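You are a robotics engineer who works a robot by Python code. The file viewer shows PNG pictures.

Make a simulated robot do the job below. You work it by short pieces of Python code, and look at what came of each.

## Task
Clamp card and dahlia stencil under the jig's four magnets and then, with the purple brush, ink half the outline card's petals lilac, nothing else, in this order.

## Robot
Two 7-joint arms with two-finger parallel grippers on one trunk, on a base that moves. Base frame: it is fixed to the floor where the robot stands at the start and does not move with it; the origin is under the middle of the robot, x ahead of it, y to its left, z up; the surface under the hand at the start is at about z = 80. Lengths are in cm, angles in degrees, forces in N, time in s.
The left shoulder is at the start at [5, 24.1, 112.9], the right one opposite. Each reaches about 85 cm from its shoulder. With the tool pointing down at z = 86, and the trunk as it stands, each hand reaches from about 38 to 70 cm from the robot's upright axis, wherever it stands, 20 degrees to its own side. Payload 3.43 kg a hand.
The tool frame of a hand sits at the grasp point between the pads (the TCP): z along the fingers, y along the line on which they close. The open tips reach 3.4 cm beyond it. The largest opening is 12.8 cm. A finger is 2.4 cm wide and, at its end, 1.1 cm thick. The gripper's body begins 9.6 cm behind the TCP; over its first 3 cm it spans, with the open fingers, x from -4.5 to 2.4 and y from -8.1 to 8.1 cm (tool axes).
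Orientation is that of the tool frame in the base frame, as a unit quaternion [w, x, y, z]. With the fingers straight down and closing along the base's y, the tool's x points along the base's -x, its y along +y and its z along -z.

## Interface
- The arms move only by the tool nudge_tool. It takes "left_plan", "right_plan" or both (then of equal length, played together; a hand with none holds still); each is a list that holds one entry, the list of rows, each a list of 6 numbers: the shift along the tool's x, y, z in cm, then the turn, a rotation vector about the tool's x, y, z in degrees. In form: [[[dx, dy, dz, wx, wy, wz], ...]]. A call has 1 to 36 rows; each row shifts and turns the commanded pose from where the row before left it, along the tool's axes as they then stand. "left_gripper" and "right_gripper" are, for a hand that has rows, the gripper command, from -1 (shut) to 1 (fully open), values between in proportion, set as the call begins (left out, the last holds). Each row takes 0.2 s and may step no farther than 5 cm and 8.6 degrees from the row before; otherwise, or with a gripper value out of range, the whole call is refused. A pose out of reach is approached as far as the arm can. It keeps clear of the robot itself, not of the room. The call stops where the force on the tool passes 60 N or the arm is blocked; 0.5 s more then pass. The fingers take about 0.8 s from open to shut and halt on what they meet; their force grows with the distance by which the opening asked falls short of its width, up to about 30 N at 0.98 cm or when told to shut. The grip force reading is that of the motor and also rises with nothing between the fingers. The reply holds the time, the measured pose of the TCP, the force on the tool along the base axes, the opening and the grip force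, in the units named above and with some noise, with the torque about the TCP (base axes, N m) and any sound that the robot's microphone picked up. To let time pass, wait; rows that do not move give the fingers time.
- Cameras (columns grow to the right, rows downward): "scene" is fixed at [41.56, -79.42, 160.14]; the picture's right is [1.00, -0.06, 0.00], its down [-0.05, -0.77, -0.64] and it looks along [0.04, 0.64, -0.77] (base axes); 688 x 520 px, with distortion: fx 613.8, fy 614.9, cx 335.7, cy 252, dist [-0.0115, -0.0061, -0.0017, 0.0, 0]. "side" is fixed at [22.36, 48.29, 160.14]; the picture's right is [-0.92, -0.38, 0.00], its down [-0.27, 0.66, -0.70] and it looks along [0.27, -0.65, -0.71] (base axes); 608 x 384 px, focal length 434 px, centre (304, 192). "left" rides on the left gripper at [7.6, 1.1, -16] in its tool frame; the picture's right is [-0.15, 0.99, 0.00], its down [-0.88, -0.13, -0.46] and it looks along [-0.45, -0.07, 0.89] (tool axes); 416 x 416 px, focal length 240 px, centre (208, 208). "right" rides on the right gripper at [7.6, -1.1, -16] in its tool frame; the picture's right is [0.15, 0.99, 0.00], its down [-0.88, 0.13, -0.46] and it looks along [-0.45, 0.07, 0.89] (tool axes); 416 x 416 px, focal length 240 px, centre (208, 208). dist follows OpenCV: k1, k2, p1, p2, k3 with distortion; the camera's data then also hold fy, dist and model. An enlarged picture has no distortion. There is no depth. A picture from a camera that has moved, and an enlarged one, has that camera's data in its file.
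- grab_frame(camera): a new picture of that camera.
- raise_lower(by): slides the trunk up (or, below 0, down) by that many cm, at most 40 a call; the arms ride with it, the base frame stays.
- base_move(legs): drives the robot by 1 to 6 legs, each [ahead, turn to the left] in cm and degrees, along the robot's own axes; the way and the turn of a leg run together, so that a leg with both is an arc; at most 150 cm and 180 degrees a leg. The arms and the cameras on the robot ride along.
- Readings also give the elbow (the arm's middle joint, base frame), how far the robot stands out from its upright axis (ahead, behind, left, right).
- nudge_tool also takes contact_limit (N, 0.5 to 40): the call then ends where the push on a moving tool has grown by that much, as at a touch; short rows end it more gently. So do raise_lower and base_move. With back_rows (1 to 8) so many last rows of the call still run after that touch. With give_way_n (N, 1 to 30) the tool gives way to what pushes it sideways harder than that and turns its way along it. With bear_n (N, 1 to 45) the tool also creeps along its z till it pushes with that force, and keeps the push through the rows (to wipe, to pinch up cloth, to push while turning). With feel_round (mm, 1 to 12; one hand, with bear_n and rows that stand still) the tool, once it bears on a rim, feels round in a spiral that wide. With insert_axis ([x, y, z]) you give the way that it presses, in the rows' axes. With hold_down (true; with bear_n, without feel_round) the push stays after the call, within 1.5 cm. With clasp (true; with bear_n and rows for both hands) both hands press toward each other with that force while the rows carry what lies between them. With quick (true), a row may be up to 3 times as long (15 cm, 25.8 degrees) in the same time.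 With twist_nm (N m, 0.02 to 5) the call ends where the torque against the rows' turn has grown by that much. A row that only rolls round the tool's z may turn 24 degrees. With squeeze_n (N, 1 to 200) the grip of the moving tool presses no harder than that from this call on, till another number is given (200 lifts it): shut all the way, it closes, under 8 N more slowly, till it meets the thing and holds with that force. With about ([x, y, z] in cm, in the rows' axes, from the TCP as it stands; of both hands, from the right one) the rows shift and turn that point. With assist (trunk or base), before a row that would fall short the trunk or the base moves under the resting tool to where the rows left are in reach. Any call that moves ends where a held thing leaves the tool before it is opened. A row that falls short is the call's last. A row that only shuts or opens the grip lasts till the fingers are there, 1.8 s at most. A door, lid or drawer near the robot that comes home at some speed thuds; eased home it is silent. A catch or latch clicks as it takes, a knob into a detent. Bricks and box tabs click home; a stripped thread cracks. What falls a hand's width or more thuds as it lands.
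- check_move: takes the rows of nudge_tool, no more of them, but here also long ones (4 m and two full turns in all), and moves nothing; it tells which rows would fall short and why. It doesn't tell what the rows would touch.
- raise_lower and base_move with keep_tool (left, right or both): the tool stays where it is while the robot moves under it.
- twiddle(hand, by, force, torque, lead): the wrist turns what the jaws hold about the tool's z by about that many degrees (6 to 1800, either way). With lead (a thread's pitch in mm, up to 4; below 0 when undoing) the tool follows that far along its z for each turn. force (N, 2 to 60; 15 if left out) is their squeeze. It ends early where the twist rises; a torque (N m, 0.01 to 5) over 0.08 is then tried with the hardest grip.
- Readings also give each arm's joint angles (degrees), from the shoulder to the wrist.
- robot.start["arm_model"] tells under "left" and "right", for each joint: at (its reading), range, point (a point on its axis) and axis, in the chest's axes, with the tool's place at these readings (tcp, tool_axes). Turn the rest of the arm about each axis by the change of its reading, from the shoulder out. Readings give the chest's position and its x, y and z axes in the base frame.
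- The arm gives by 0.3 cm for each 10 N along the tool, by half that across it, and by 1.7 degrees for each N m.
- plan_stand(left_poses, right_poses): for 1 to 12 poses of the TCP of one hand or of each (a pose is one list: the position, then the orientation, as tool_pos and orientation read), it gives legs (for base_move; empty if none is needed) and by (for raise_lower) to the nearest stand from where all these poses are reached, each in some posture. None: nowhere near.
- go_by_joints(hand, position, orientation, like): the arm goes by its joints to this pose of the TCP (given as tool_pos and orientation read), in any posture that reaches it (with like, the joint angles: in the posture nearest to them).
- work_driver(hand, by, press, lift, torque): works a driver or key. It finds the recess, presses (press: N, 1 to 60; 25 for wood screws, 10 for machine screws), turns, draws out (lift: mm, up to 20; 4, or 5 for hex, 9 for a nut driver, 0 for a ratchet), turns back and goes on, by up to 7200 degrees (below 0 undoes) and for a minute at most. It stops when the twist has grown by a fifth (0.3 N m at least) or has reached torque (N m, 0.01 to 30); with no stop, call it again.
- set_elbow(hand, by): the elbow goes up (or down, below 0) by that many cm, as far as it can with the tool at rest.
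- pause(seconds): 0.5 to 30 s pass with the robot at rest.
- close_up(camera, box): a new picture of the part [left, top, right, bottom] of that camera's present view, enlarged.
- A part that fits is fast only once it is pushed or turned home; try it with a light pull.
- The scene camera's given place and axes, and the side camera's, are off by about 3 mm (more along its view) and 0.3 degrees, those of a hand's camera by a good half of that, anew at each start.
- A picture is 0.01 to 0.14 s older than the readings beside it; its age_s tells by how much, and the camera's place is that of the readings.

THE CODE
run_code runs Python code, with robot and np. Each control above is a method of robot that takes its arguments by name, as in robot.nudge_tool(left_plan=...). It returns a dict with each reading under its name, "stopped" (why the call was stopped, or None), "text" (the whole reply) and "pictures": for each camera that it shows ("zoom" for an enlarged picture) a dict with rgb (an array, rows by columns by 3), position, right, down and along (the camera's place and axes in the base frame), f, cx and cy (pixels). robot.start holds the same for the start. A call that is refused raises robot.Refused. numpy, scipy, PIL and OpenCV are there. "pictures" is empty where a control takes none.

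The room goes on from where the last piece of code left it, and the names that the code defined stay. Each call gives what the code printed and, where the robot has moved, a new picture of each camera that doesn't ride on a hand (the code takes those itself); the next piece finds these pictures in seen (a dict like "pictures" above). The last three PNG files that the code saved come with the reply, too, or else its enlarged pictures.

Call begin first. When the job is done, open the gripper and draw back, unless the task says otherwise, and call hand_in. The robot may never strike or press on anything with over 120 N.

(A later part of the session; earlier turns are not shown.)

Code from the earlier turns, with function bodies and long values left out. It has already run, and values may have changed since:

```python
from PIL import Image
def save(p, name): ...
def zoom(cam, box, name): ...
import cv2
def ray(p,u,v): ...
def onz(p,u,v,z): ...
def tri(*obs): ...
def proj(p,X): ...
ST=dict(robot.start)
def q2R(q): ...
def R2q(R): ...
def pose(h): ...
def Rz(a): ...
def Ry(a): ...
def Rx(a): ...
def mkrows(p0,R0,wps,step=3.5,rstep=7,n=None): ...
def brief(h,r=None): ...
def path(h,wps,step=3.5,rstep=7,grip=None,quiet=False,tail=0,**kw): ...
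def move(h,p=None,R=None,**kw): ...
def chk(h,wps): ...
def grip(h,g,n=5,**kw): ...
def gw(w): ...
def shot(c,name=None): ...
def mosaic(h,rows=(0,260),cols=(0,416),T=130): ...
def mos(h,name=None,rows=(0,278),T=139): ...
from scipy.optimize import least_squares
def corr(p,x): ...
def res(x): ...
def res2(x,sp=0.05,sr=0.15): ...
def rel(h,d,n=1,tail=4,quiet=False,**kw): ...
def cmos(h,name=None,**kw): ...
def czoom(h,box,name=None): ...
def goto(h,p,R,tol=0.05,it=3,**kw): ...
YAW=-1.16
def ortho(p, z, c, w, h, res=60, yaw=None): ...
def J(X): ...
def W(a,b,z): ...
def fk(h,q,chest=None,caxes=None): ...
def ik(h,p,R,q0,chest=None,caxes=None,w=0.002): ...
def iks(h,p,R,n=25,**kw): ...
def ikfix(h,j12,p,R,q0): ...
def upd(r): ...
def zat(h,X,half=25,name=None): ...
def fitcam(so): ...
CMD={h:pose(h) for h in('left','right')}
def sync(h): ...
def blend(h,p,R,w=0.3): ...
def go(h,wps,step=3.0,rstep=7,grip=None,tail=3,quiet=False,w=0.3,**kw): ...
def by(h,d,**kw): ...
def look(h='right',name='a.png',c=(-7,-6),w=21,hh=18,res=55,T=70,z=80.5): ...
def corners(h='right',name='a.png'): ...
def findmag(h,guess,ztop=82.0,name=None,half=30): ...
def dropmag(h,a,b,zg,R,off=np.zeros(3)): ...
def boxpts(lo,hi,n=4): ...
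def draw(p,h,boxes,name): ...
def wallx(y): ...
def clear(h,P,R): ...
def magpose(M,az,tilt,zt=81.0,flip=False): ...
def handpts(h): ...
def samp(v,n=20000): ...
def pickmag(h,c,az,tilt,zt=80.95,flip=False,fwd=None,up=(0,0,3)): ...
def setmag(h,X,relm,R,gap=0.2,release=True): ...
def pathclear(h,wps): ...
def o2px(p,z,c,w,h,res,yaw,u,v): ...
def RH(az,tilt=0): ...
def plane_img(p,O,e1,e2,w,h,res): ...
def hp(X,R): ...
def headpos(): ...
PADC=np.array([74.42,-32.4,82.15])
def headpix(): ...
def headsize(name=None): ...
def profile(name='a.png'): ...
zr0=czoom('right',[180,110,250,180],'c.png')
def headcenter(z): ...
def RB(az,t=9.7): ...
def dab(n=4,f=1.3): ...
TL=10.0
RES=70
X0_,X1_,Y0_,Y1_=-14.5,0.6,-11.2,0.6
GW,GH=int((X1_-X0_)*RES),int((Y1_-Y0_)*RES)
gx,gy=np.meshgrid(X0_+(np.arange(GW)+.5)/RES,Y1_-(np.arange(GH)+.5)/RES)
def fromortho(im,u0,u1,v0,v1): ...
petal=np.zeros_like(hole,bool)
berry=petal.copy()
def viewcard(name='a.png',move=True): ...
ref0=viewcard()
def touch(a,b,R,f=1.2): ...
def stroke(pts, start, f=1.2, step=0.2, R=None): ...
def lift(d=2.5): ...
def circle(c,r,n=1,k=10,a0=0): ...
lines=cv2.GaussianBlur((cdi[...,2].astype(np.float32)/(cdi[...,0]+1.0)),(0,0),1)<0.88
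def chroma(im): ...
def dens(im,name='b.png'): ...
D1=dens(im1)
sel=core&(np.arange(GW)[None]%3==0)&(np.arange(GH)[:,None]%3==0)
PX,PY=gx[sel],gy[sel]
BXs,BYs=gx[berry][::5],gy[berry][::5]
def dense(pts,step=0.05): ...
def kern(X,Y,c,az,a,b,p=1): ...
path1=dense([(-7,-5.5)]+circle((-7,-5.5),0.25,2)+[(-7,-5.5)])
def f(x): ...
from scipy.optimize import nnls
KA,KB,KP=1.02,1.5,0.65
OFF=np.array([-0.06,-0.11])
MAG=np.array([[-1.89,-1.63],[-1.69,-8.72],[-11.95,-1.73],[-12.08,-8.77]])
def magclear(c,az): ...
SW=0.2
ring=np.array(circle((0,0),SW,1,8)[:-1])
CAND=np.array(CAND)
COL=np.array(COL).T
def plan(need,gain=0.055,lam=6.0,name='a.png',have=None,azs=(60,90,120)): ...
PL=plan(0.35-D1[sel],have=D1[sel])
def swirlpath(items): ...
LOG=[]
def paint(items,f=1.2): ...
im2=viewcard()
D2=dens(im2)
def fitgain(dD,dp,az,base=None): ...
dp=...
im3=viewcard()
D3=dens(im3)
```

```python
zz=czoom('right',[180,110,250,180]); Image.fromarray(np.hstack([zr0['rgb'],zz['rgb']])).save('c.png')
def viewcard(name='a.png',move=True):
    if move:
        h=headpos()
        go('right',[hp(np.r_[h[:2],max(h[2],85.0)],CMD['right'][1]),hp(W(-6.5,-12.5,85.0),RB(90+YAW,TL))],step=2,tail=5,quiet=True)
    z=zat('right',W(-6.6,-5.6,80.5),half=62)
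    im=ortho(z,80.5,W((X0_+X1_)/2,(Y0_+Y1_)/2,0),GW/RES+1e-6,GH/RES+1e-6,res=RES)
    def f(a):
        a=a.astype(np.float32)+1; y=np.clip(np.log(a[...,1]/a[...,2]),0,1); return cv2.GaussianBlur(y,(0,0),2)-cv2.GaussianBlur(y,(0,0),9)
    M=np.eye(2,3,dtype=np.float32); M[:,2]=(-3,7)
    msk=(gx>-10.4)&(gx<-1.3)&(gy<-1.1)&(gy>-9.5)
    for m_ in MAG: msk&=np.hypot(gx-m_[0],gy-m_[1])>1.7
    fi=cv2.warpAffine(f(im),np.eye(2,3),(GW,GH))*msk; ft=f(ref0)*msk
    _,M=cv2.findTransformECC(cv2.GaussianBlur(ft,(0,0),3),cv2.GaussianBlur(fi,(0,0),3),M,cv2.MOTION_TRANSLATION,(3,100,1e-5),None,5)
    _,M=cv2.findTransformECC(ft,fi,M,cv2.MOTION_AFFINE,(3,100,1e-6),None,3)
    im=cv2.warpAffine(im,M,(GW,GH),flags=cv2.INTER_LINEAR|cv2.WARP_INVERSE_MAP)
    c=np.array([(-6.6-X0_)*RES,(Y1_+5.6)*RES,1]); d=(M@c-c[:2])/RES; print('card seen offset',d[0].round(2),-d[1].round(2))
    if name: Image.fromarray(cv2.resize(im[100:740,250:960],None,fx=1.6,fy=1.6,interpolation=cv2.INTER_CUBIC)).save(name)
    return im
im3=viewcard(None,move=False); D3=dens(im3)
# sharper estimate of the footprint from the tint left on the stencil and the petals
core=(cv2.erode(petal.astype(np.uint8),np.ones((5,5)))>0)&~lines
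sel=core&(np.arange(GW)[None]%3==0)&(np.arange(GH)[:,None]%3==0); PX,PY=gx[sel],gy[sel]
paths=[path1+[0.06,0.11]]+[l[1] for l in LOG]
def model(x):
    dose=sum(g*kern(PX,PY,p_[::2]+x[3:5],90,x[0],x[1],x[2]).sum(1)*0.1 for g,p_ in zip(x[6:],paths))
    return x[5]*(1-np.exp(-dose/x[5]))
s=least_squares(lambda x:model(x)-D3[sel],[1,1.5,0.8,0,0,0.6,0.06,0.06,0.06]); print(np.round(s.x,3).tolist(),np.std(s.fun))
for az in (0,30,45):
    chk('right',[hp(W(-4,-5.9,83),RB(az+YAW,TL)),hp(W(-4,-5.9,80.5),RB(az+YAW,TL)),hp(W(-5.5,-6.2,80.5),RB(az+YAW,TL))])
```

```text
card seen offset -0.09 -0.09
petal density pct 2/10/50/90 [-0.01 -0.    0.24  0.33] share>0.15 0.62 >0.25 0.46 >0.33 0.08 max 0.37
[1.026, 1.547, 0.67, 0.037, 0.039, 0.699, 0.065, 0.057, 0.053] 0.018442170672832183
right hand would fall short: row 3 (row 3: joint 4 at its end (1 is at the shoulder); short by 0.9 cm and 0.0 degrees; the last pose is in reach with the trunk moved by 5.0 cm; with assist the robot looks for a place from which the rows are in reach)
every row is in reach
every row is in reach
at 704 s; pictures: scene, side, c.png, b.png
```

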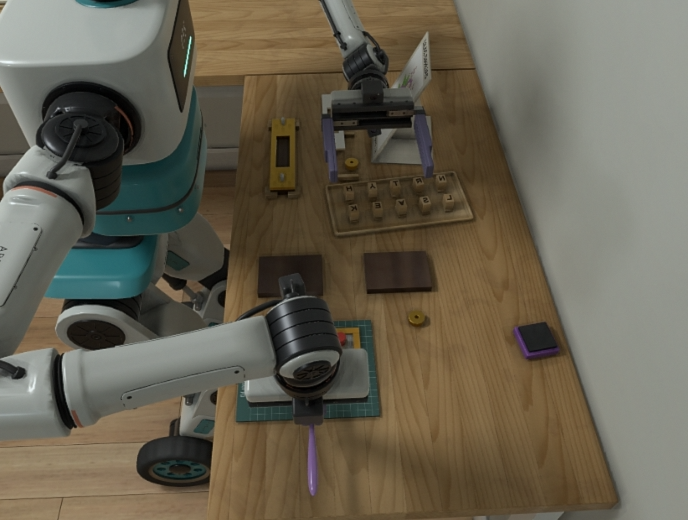

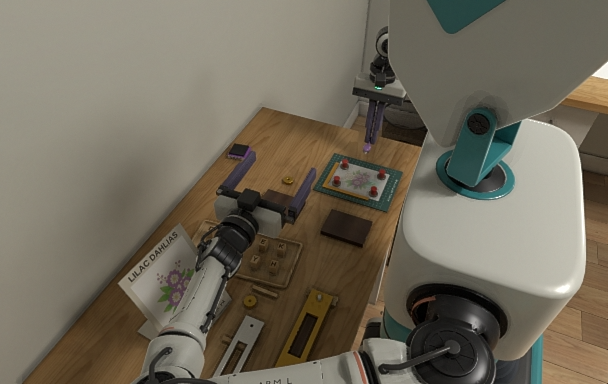

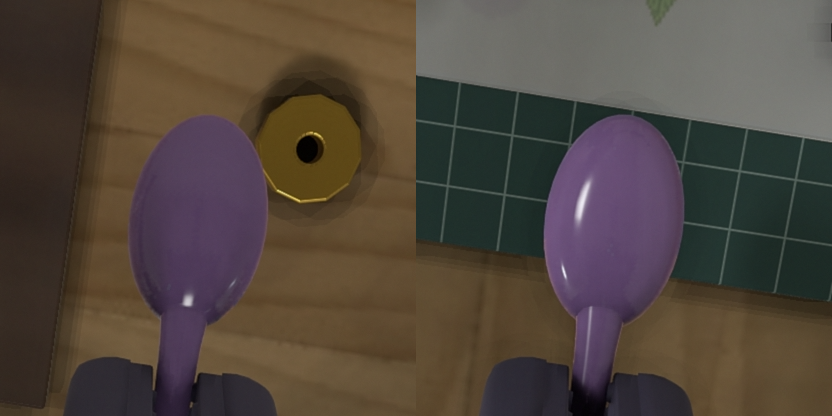

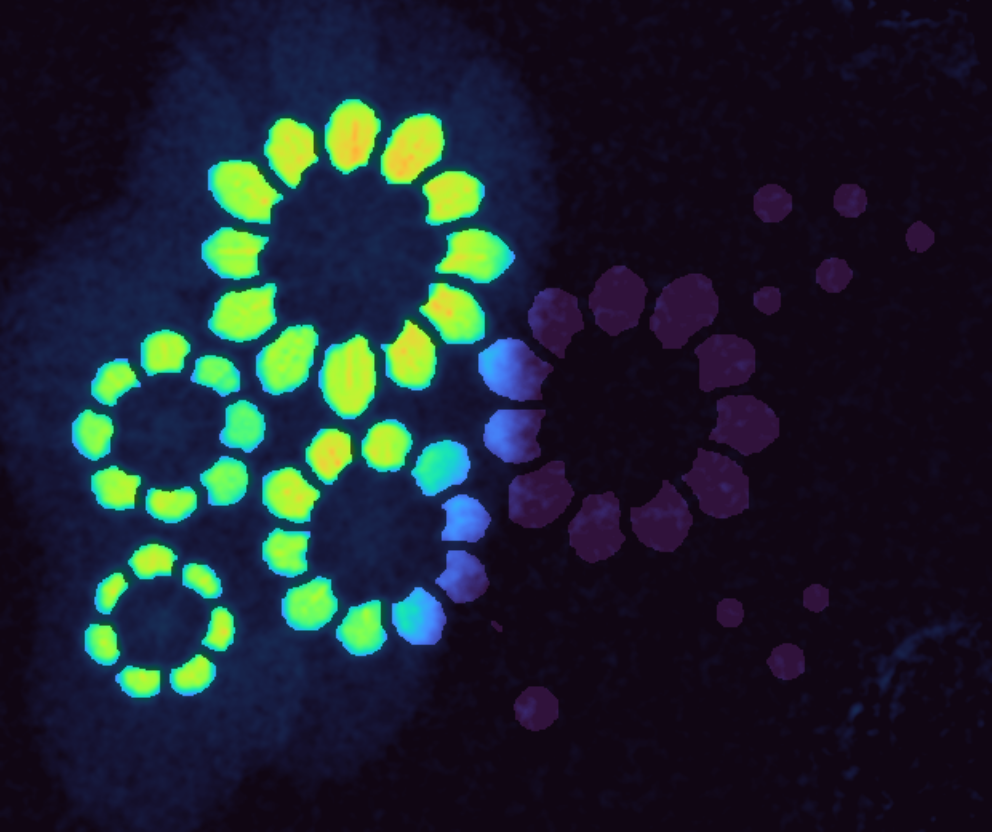

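```python
from scipy.optimize import linprog
import scipy.sparse as sp
KA,KB,KP,DM=1.03,1.55,0.67,0.7
todose=lambda D:-DM*np.log(1-np.clip(D,0,0.6)/DM)
toD=lambda d:DM*(1-np.exp(-d/DM))
sliver=berry&(np.hypot(gx+5.47,gy+7.6)<0.3)
edge=berry&~(cv2.erode(berry.astype(np.uint8),np.ones((3,3)))>0)
BXs,BYs=gx[edge&~sliver][::2],gy[edge&~sliver][::2]; SXs,SYs=gx[sliver][::2],gy[sliver][::2]
HLn=0.22
def seg(c,d): 
    u=np.array([np.cos(np.radians(d)),np.sin(np.radians(d))]); return np.array(c)+np.linspace(-HLn,HLn,5)[:,None]*u
def build(xs,ys,azs,mg=0.1):
    C=[];K=[]
    for az in azs:
        for x in xs:
            for y in ys:
                c=np.array([x,y])
                if magclear(c,az)<0.65: continue
                if kern(BXs,BYs,c[None],az,KA+mg,KB+mg).max()>0: continue
                for d in (0,45,90,135):
                    sg=seg(c,d)
                    if kern(BXs,BYs,sg,az,KA+mg,KB+mg).max()>0 or kern(SXs,SYs,sg,az,KA+0.03,KB+0.03).max()>0: continue
                    col=kern(PX,PY,sg,az,KA,KB,KP).mean(1)
                    if col.sum()>80: C.append((x,y,az,d)); K.append(col)
    return np.array(C),np.array(K).T
C2,K2=build(np.arange(-6.9,-3.0,0.12),np.arange(-8.1,-3.8,0.12),(0,40,65,90))
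print(K2.shape)
def plan2(D,C,K,gain=0.053,tD=0.31,hiD=0.39,name='a.png',sub=3):
    have=todose(D[sel]); idx=np.nonzero(K.max(1)>0)[0][::sub]; A=sp.csr_matrix(K[idx]*gain); n,m=A.shape; I=sp.eye(n)
    lo=todose(tD)-have[idx]; lo2=todose(0.2)-have[idx]; hi=todose(hiD)-have[idx]
    r=linprog(np.r_[np.full(m,0.25),np.ones(n),np.full(n,4.0),np.full(n,0.8)],A_ub=sp.bmat([[-A,-I,None,None],[-A,None,-I,None],[A,None,None,-I]]),b_ub=np.r_[-lo,-lo2,hi],method='highs')
    w=r.x[:m]; its=sorted([[*C[j],w[j],j] for j in np.nonzero(w>0.02)[0]],key=lambda t:-t[4]); mer=[]
    for it in its:
        for m_ in mer:
            if m_[2]==it[2] and np.hypot(m_[0]-it[0],m_[1]-it[1])<0.26: m_[4]+=it[4]; break
        else: mer.append(it)
    mer=np.array([m_ for m_ in mer if m_[4]>0.45])
    pred=toD(have+K[:,mer[:,5].astype(int)]@mer[:,4]*gain)
    print(len(mer),mer[:,4].sum().round(1),'pred pct 0.5/2/10/50/98',np.percentile(pred,[.5,2,10,50,98]))
    v=np.zeros((GH,GW),np.float32); v[sel]=pred; v=cv2.dilate(v,np.ones((3,3)))
    v=cv2.applyColorMap(np.clip(v/0.6*255,0,255).astype(np.uint8),cv2.COLORMAP_TURBO)[...,::-1].copy(); v[berry]=255
    for x,y,az,d,L,_ in mer: cv2.ellipse(v,(int((x-X0_)*RES),int((Y1_-y)*RES)),(int(KB*RES),int(KA*RES)),-az,0,360,(200,200,200),1)
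    if name: Image.fromarray(cv2.resize(v[180:700,320:940],None,fx=1.6,fy=1.6)).save(name)
    return mer[:,:5]
PL=plan2(D3,C2,K2); print(PL)
```

```text
(2809, 4920)
12 38.3 pred pct 0.5/2/10/50/98 [0.2  0.23 0.27 0.34 0.4 ]
[[ -4.02  -6.18  40.     0.     5.15]
 [ -4.5   -4.74  65.    90.     6.81]
 [ -3.3   -5.94   0.     0.     4.47]
 [ -5.1   -6.18  40.     0.     4.41]
 [ -4.26  -5.94  65.   135.     2.97]
 [ -6.78  -7.74  65.    90.     4.58]
 [ -4.86  -4.5    0.    90.     2.83]
 [ -6.9   -5.82   0.   135.     2.13]
 [ -5.94  -6.3   65.    45.     2.03]
 [ -6.9   -3.9   65.     0.     1.38]
 [ -6.9   -4.74   0.    45.     0.92]
 [ -4.62  -5.34   0.   135.     0.65]]
at 704 s; pictures: a.png
```

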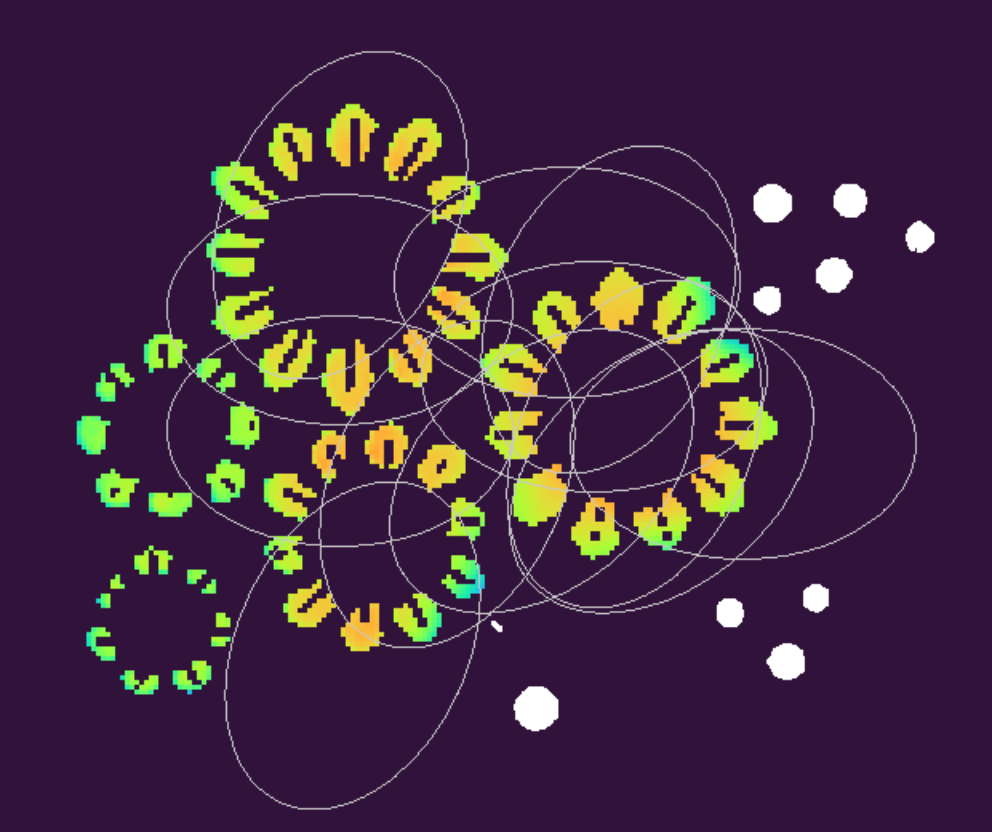

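```python
r=upd(robot.raise_lower(by=6)); sync('left'); sync('right'); brief('right')
HB_=np.array([3.04,0.0,4.77])
def feat(a):
    a=a.astype(np.float32)+1; y=np.clip(np.log(a[...,1]/a[...,2]),0,1); return cv2.GaussianBlur(y,(0,0),2)-cv2.GaussianBlur(y,(0,0),9)
def where(az,name=None):
    upd(robot.pause(seconds=0.5)); P,R=pose('right'); h=J(P+R.apply(HB_))
    z=zat('right',W(-6.2,-5.6,80.5),half=66)
    im=ortho(z,80.5,W((X0_+X1_)/2,(Y0_+Y1_)/2,0),GW/RES+1e-6,GH/RES+1e-6,res=RES)
    u=np.array([np.cos(np.radians(az)),np.sin(np.radians(az))]); a=(gx-h[0])*u[0]+(gy-h[1])*u[1]; b=-(gx-h[0])*u[1]+(gy-h[1])*u[0]
    msk=(gx>-11)&(gx<-1.3)&(gy<-1.1)&(gy>-9.5)&((a/2.0)**2+(b/1.6)**2>1)&~((a<-1.0)&(abs(b)<2.3+0.15*abs(a)))&(cv2.erode((im.sum(2)>0).astype(np.uint8),np.ones((41,41)))>0)
    for m_ in MAG: msk&=np.hypot(gx-m_[0],gy-m_[1])>1.9
    fi,ft=feat(im)*msk,feat(ref0)*msk
    cc_=cv2.matchTemplate(np.pad(fi,30).astype(np.float32),ft.astype(np.float32),cv2.TM_CCORR_NORMED); _,mx,_,loc=cv2.minMaxLoc(cc_)
    d=np.array([loc[0]-30,-(loc[1]-30)])/RES
    if name: Image.fromarray((im*(0.5+0.5*msk[...,None])).astype(np.uint8)).save(name)
    print('  head on card',h-d,'offset',d,'match %.2f'%mx); assert mx>0.6
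    return h-d
def scrub(x,y,az,d,L,f=1.2,name=None):
    R=RB(az+YAW,TL); c=np.array([x,y]); u=np.array([np.cos(np.radians(d)),np.sin(np.radians(d))])
    away=np.array([-5.6,-5.6])-c; c0=c+away/np.linalg.norm(away)*0.2
    touch(*(c0+OFF),R,f); h=where(az,name)
    n=max(1,int(round(L/(4*HLn))))
    pts=[c]+[c+HLn*u,c-HLn*u]*n+[c0]
    stroke(pts,h,f,step=0.15,R=R); h2=where(az); lift(3)
    LOG.append((az,dense([h]+pts)))
scrub(-5.1,-6.15,40,0,4.2,name='c.png')
scrub(-4.05,-6.18,40,0,4.6)
im4=viewcard(); D4=dens(im4)
```

```text
right pos [ 40.42 -45.33  95.12] z [ 0.    0.17 -0.98] y [ 1.   -0.02  0.  ] F [0.1, 0.2, 0.5] w 0.45 gf 29.7 stop: None t 705.4
touch [-5.1 -6.2] 80.38 [-0.02, 0.17, 0.2]
  head on card [-5.15 -6.05] offset [ 0.03 -0.14] match 0.87
  at [-5.2  -6.07] 80.55 want [-5.23 -6.  ] F [-0.1, -0.8, 0.5] None
  head on card [-5.06 -5.97] offset [-0.13 -0.1 ] match 0.86
touch [-4.3 -6.2] 80.56 [-0.11, -0.07, 1.21]
  head on card [-4.21 -6.06] offset [-0.07 -0.14] match 0.87
  at [-4.31 -6.47] 80.55 want [-4.24 -6.11] F [1.7, -1.0, 2.0] None
  head on card [-4.3  -6.36] offset [-0.04 -0.11] match 0.87
card seen offset -0.04 -0.11
petal density pct 2/10/50/90 [-0.01  0.01  0.26  0.33] share>0.15 0.73 >0.25 0.55 >0.33 0.12 max 0.37
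at 738 s; pictures: scene, side, c.png, a.png, b.png
```

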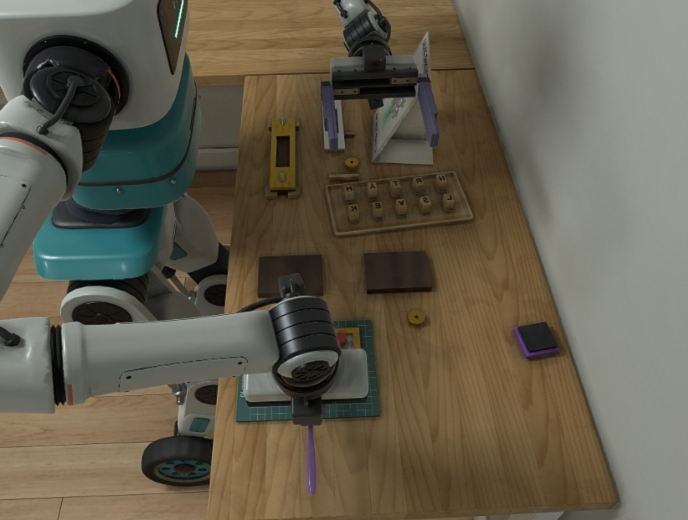

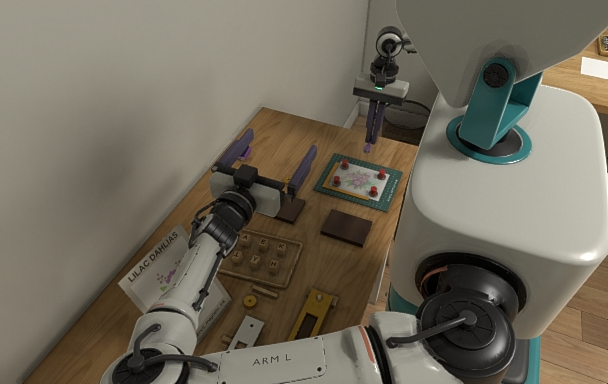

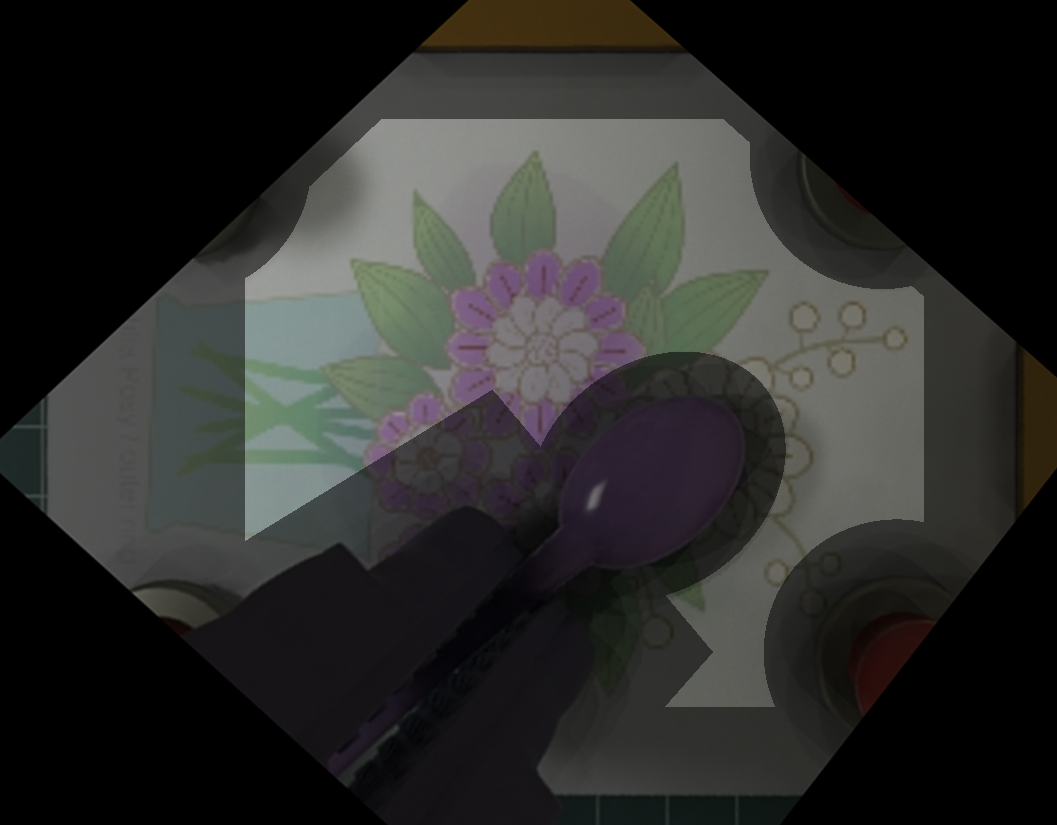

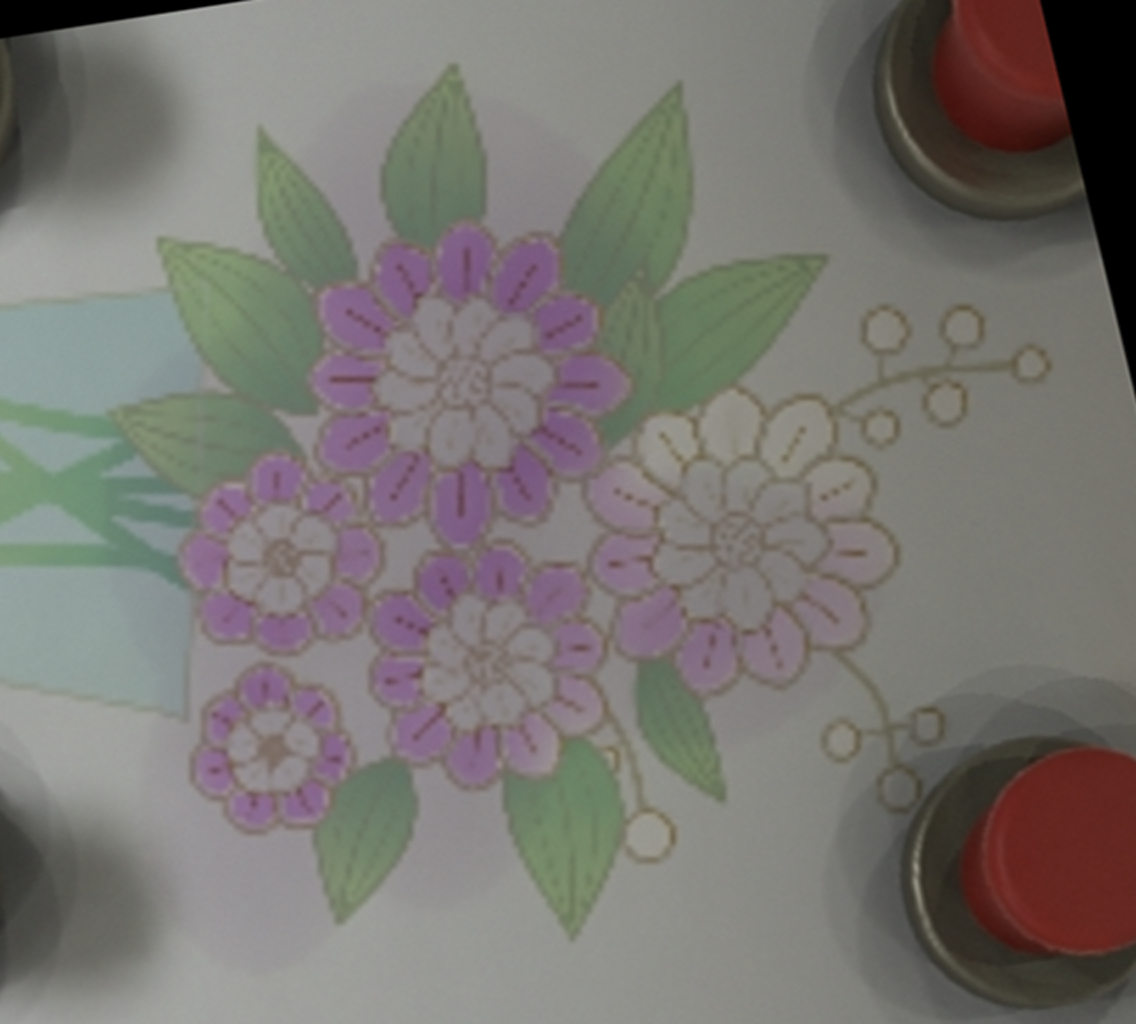

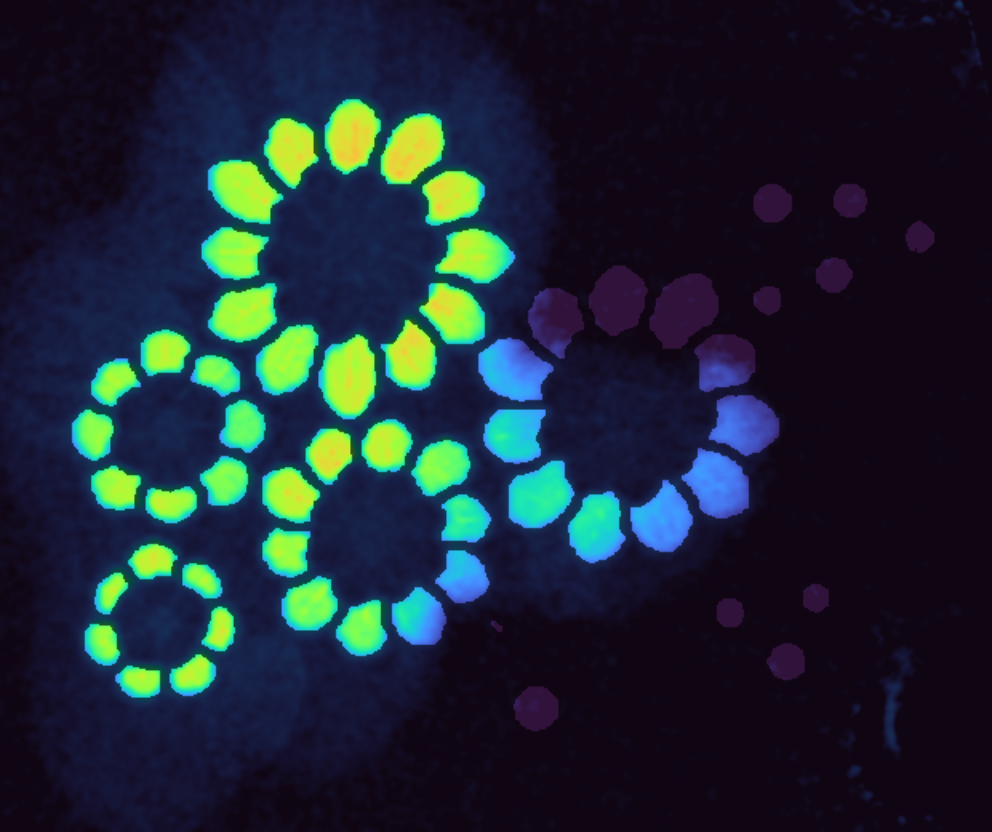

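```python
def reload(n=4):
    Rp=RB(42,TL)
    h=headpos()
    go('right',[hp(np.r_[h[:2],max(h[2],86)],CMD['right'][1]),hp([60,-40,87],RB(60,TL)),hp(PADC+[-4,-2,4],Rp),hp(PADC+[0,0,2],Rp)],step=2.5,quiet=True)
    dab(n)
    go('right',[hp(PADC+[-4,-2,4],Rp),hp([55,-40,87],RB(60,TL))],step=2.5,quiet=True)
reload(4)
scrub(-4.6,-4.74,65,90,5.0)
im5=viewcard(); D5=dens(im5)
def gainof(Da,Db,logs):
    K=sum(kern(PX,PY,dp,az,KA,KB,KP).sum(1)*0.05 for az,dp in logs); dd=todose(Db[sel])-todose(Da[sel]); print('gain %.3f'%(K@dd/(K@K)))
gainof(D3,D4,LOG[-3:-1]); gainof(D4,D5,LOG[-1:])
```

```text
dab [ 74.41 -32.56  82.01] [-0.3, -0.5, 1.24]
dab [ 74.67 -32.    82.01] [0.18, 0.11, 1.05]
dab [ 74.22 -32.11  81.97] [-0.27, -0.21, 0.94]
dab [ 74.24 -32.58  82.05] [0.12, 0.09, 1.08]
touch [-4.78 -5.14] 80.46 [-0.01, -0.27, 0.63]
  head on card [-4.85 -5.09] offset [ 0.07 -0.06] match 0.86
  at [-4.58 -4.65] 80.59 want [-4.6  -4.67] F [0.4, -0.5, -0.7] None
  at [-4.68 -4.91] 80.55 want [-4.75 -4.87] F [0.1, -0.5, 1.8] None
  head on card [-4.6 -4.7] offset [-0.09 -0.2 ] match 0.85
card seen offset -0.09 -0.03
petal density pct 2/10/50/90 [0.04 0.1  0.26 0.33] share>0.15 0.83 >0.25 0.55 >0.33 0.11 max 0.37
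gain 0.033
gain 0.043
at 784 s; pictures: scene, side, a.png, b.png
```

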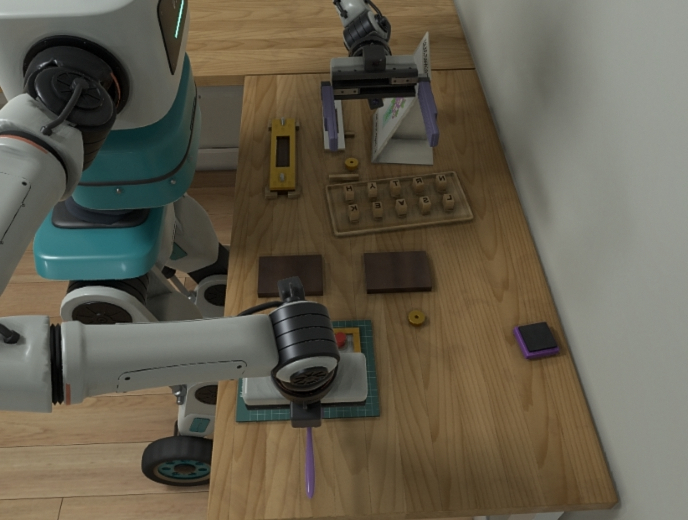

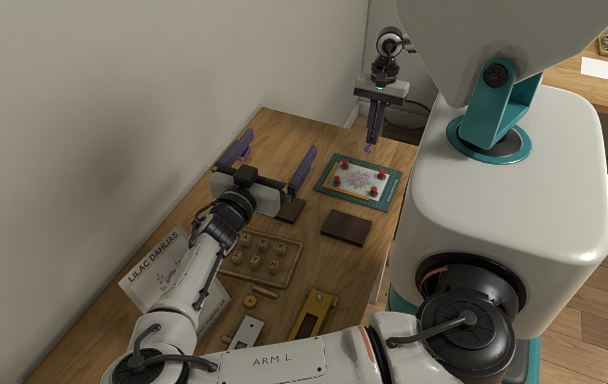

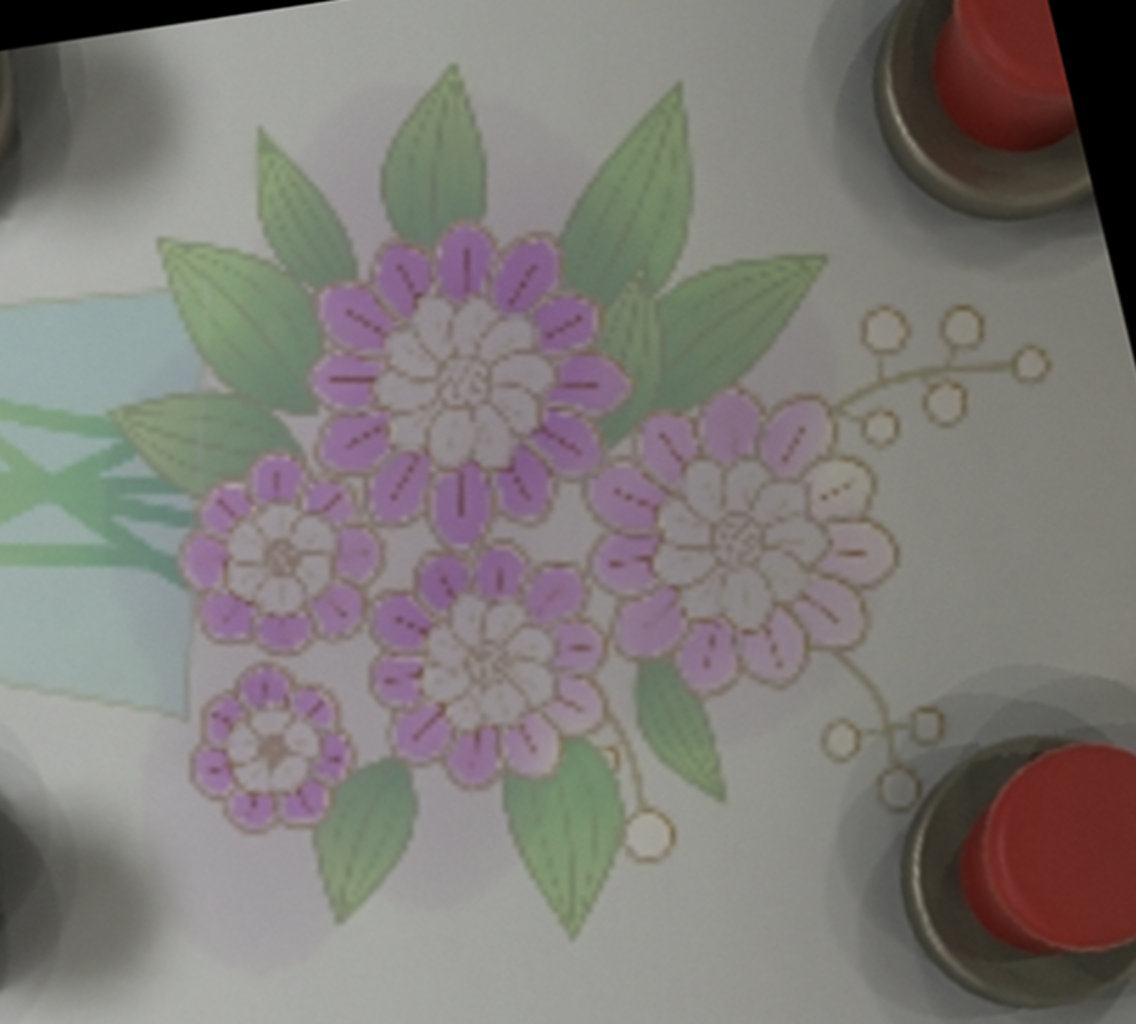

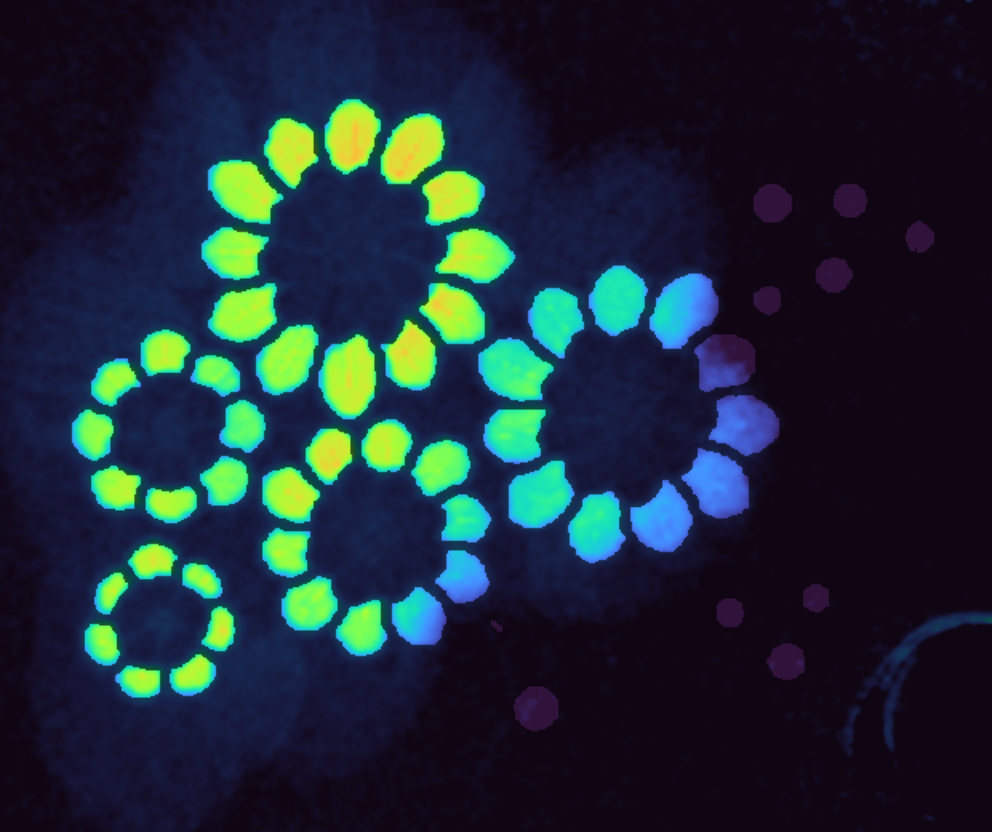

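```python
def scrub(x,y,az,d,L,f=1.3,name=None):
    R=RB(az+YAW,TL); c=np.array([x,y]); u=np.array([np.cos(np.radians(d)),np.sin(np.radians(d))])
    away=np.array([-5.6,-5.6])-c; c0=c+away/np.linalg.norm(away)*0.22
    touch(*(c0+OFF),R,f)
    n=max(1,int(round(L/(4*HLn))))
    while n>0:
        h=where(az,name); k=min(n,3) if n!=4 else 2; n-=k
        pts=[c]+[c+HLn*u,c-HLn*u]*k+[c0 if n==0 else c]
        stroke(pts,h,f,step=0.15,R=R); LOG.append((az,dense([h]+pts)))
    lift(3)
PL=plan2(D5,C2,K2,gain=0.043,name='c.png'); print(PL)
```

```text
13 34.4 pred pct 0.5/2/10/50/98 [0.19 0.22 0.27 0.34 0.4 ]
[[ -3.3   -5.94   0.     0.     7.41]
 [ -4.26  -5.94  65.   135.     5.2 ]
 [ -6.78  -7.74  65.    90.     4.6 ]
 [ -4.5   -4.98  65.    90.     3.93]
 [ -6.9   -5.82   0.   135.     2.36]
 [ -4.86  -4.62   0.    90.     2.82]
 [ -6.9   -3.9   65.     0.     1.43]
 [ -5.94  -6.3   65.    45.     2.4 ]
 [ -4.02  -6.18  40.     0.     1.29]
 [ -6.9   -4.74   0.    45.     1.12]
 [ -6.66  -7.26  65.    90.     0.7 ]
 [ -5.22  -6.42   0.     0.     0.67]
 [ -5.1   -6.18  40.     0.     0.51]]
at 784 s; pictures: c.png
```

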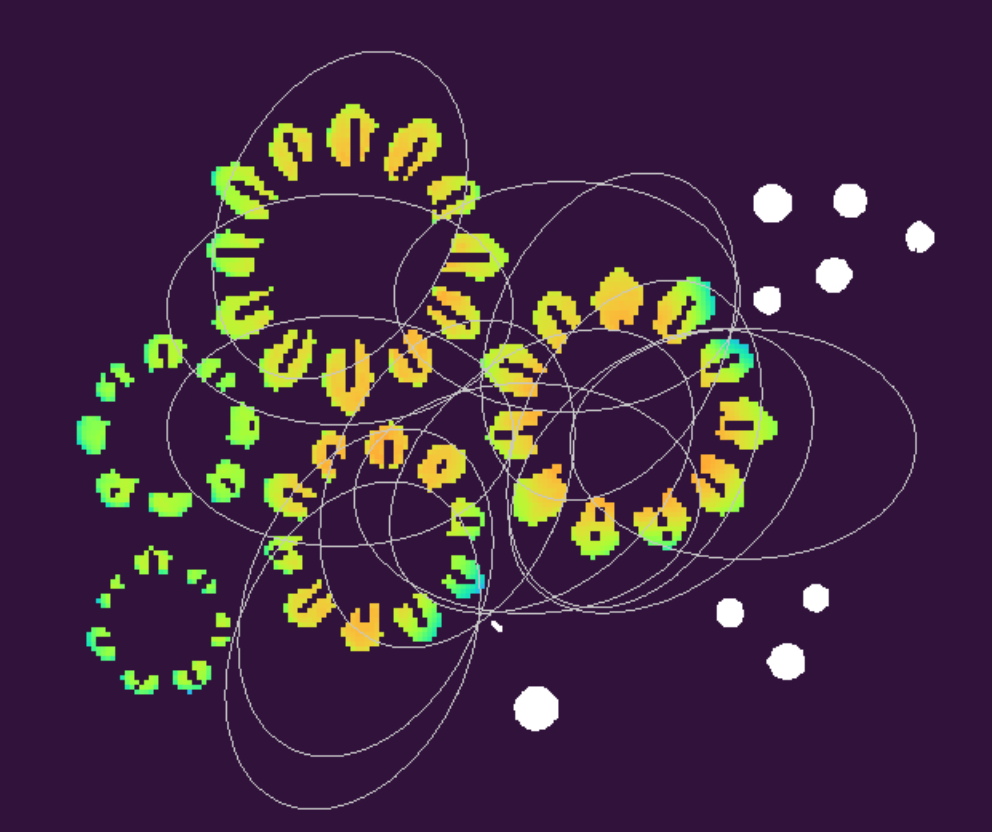

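```python
def scrub(x,y,az,d,L,f=1.3,name=None,c0=None):
    R=RB(az+YAW,TL); c=np.array([x,y]); u=np.array([np.cos(np.radians(d)),np.sin(np.radians(d))])
    away=np.array([-5.6,-5.6])-c; c0=c+away/np.linalg.norm(away)*0.22 if c0 is None else np.array(c0)
    assert magclear(c,az)>0.6
    touch(*(c0+OFF),R,f)
    n=max(1,int(round(L/(4*HLn))))
    while n>0:
        h=where(az,name); k=min(n,3) if n!=4 else 2; n-=k
        pts=[c]+[c+HLn*u,c-HLn*u]*k+[c0 if n==0 else c]
        stroke(pts,h,f,step=0.15,R=R); LOG.append((az,dense([h]+pts)))
    lift(3)
print(magclear(np.array([-3.35,-5.98]),0))
chk('right',[hp(W(-3.6,-6.1,85),RB(YAW,TL)),hp(W(-3.9,-6.1,80.5),RB(YAW,TL))])
go('right',hp(W(-3.6,-6.1,85),RB(YAW,TL)),step=2)
print(ST['right_joint angles'])
k0=len(LOG)
scrub(-3.4,-5.98,0,0,5.3,c0=(-3.6,-6.03),name='c.png')
im6=viewcard(); D6=dens(im6); gainof(D5,D6,LOG[k0:])
```

```text
0.7754327416360802
every row is in reach
right pos [ 39.54 -35.05  89.02] z [ 0.17 -0.01 -0.99] y [-0.03 -1.    0.  ] F [0.3, 0.2, -0.8] w 0.45 gf 29.8 stop: None t 787.4
[51.0, 96.3, -67.3, 141.8, -108.3, 70.6, 51.1]
touch [-3.63 -6.17] 80.51 [-0.09, -0.37, 0.67]
  head on card [-3.55 -6.15] offset [-0.09 -0.01] match 0.91
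  at [-3.5  -6.14] 80.58 want [-3.4  -5.98] F [-2.1, -0.7, 3.5] None
  head on card [-3.47 -6.15] offset [-0.01  0.01] match 0.93
  at [-3.56 -5.91] 80.62 want [-3.6  -6.03] F [1.4, 0.4, 1.9] None
card seen offset -0.03 -0.14
petal density pct 2/10/50/90 [0.09 0.17 0.26 0.33] share>0.15 0.93 >0.25 0.56 >0.33 0.11 max 0.37
gain 0.036
at 807 s; pictures: scene, side, c.png, a.png, b.png
```

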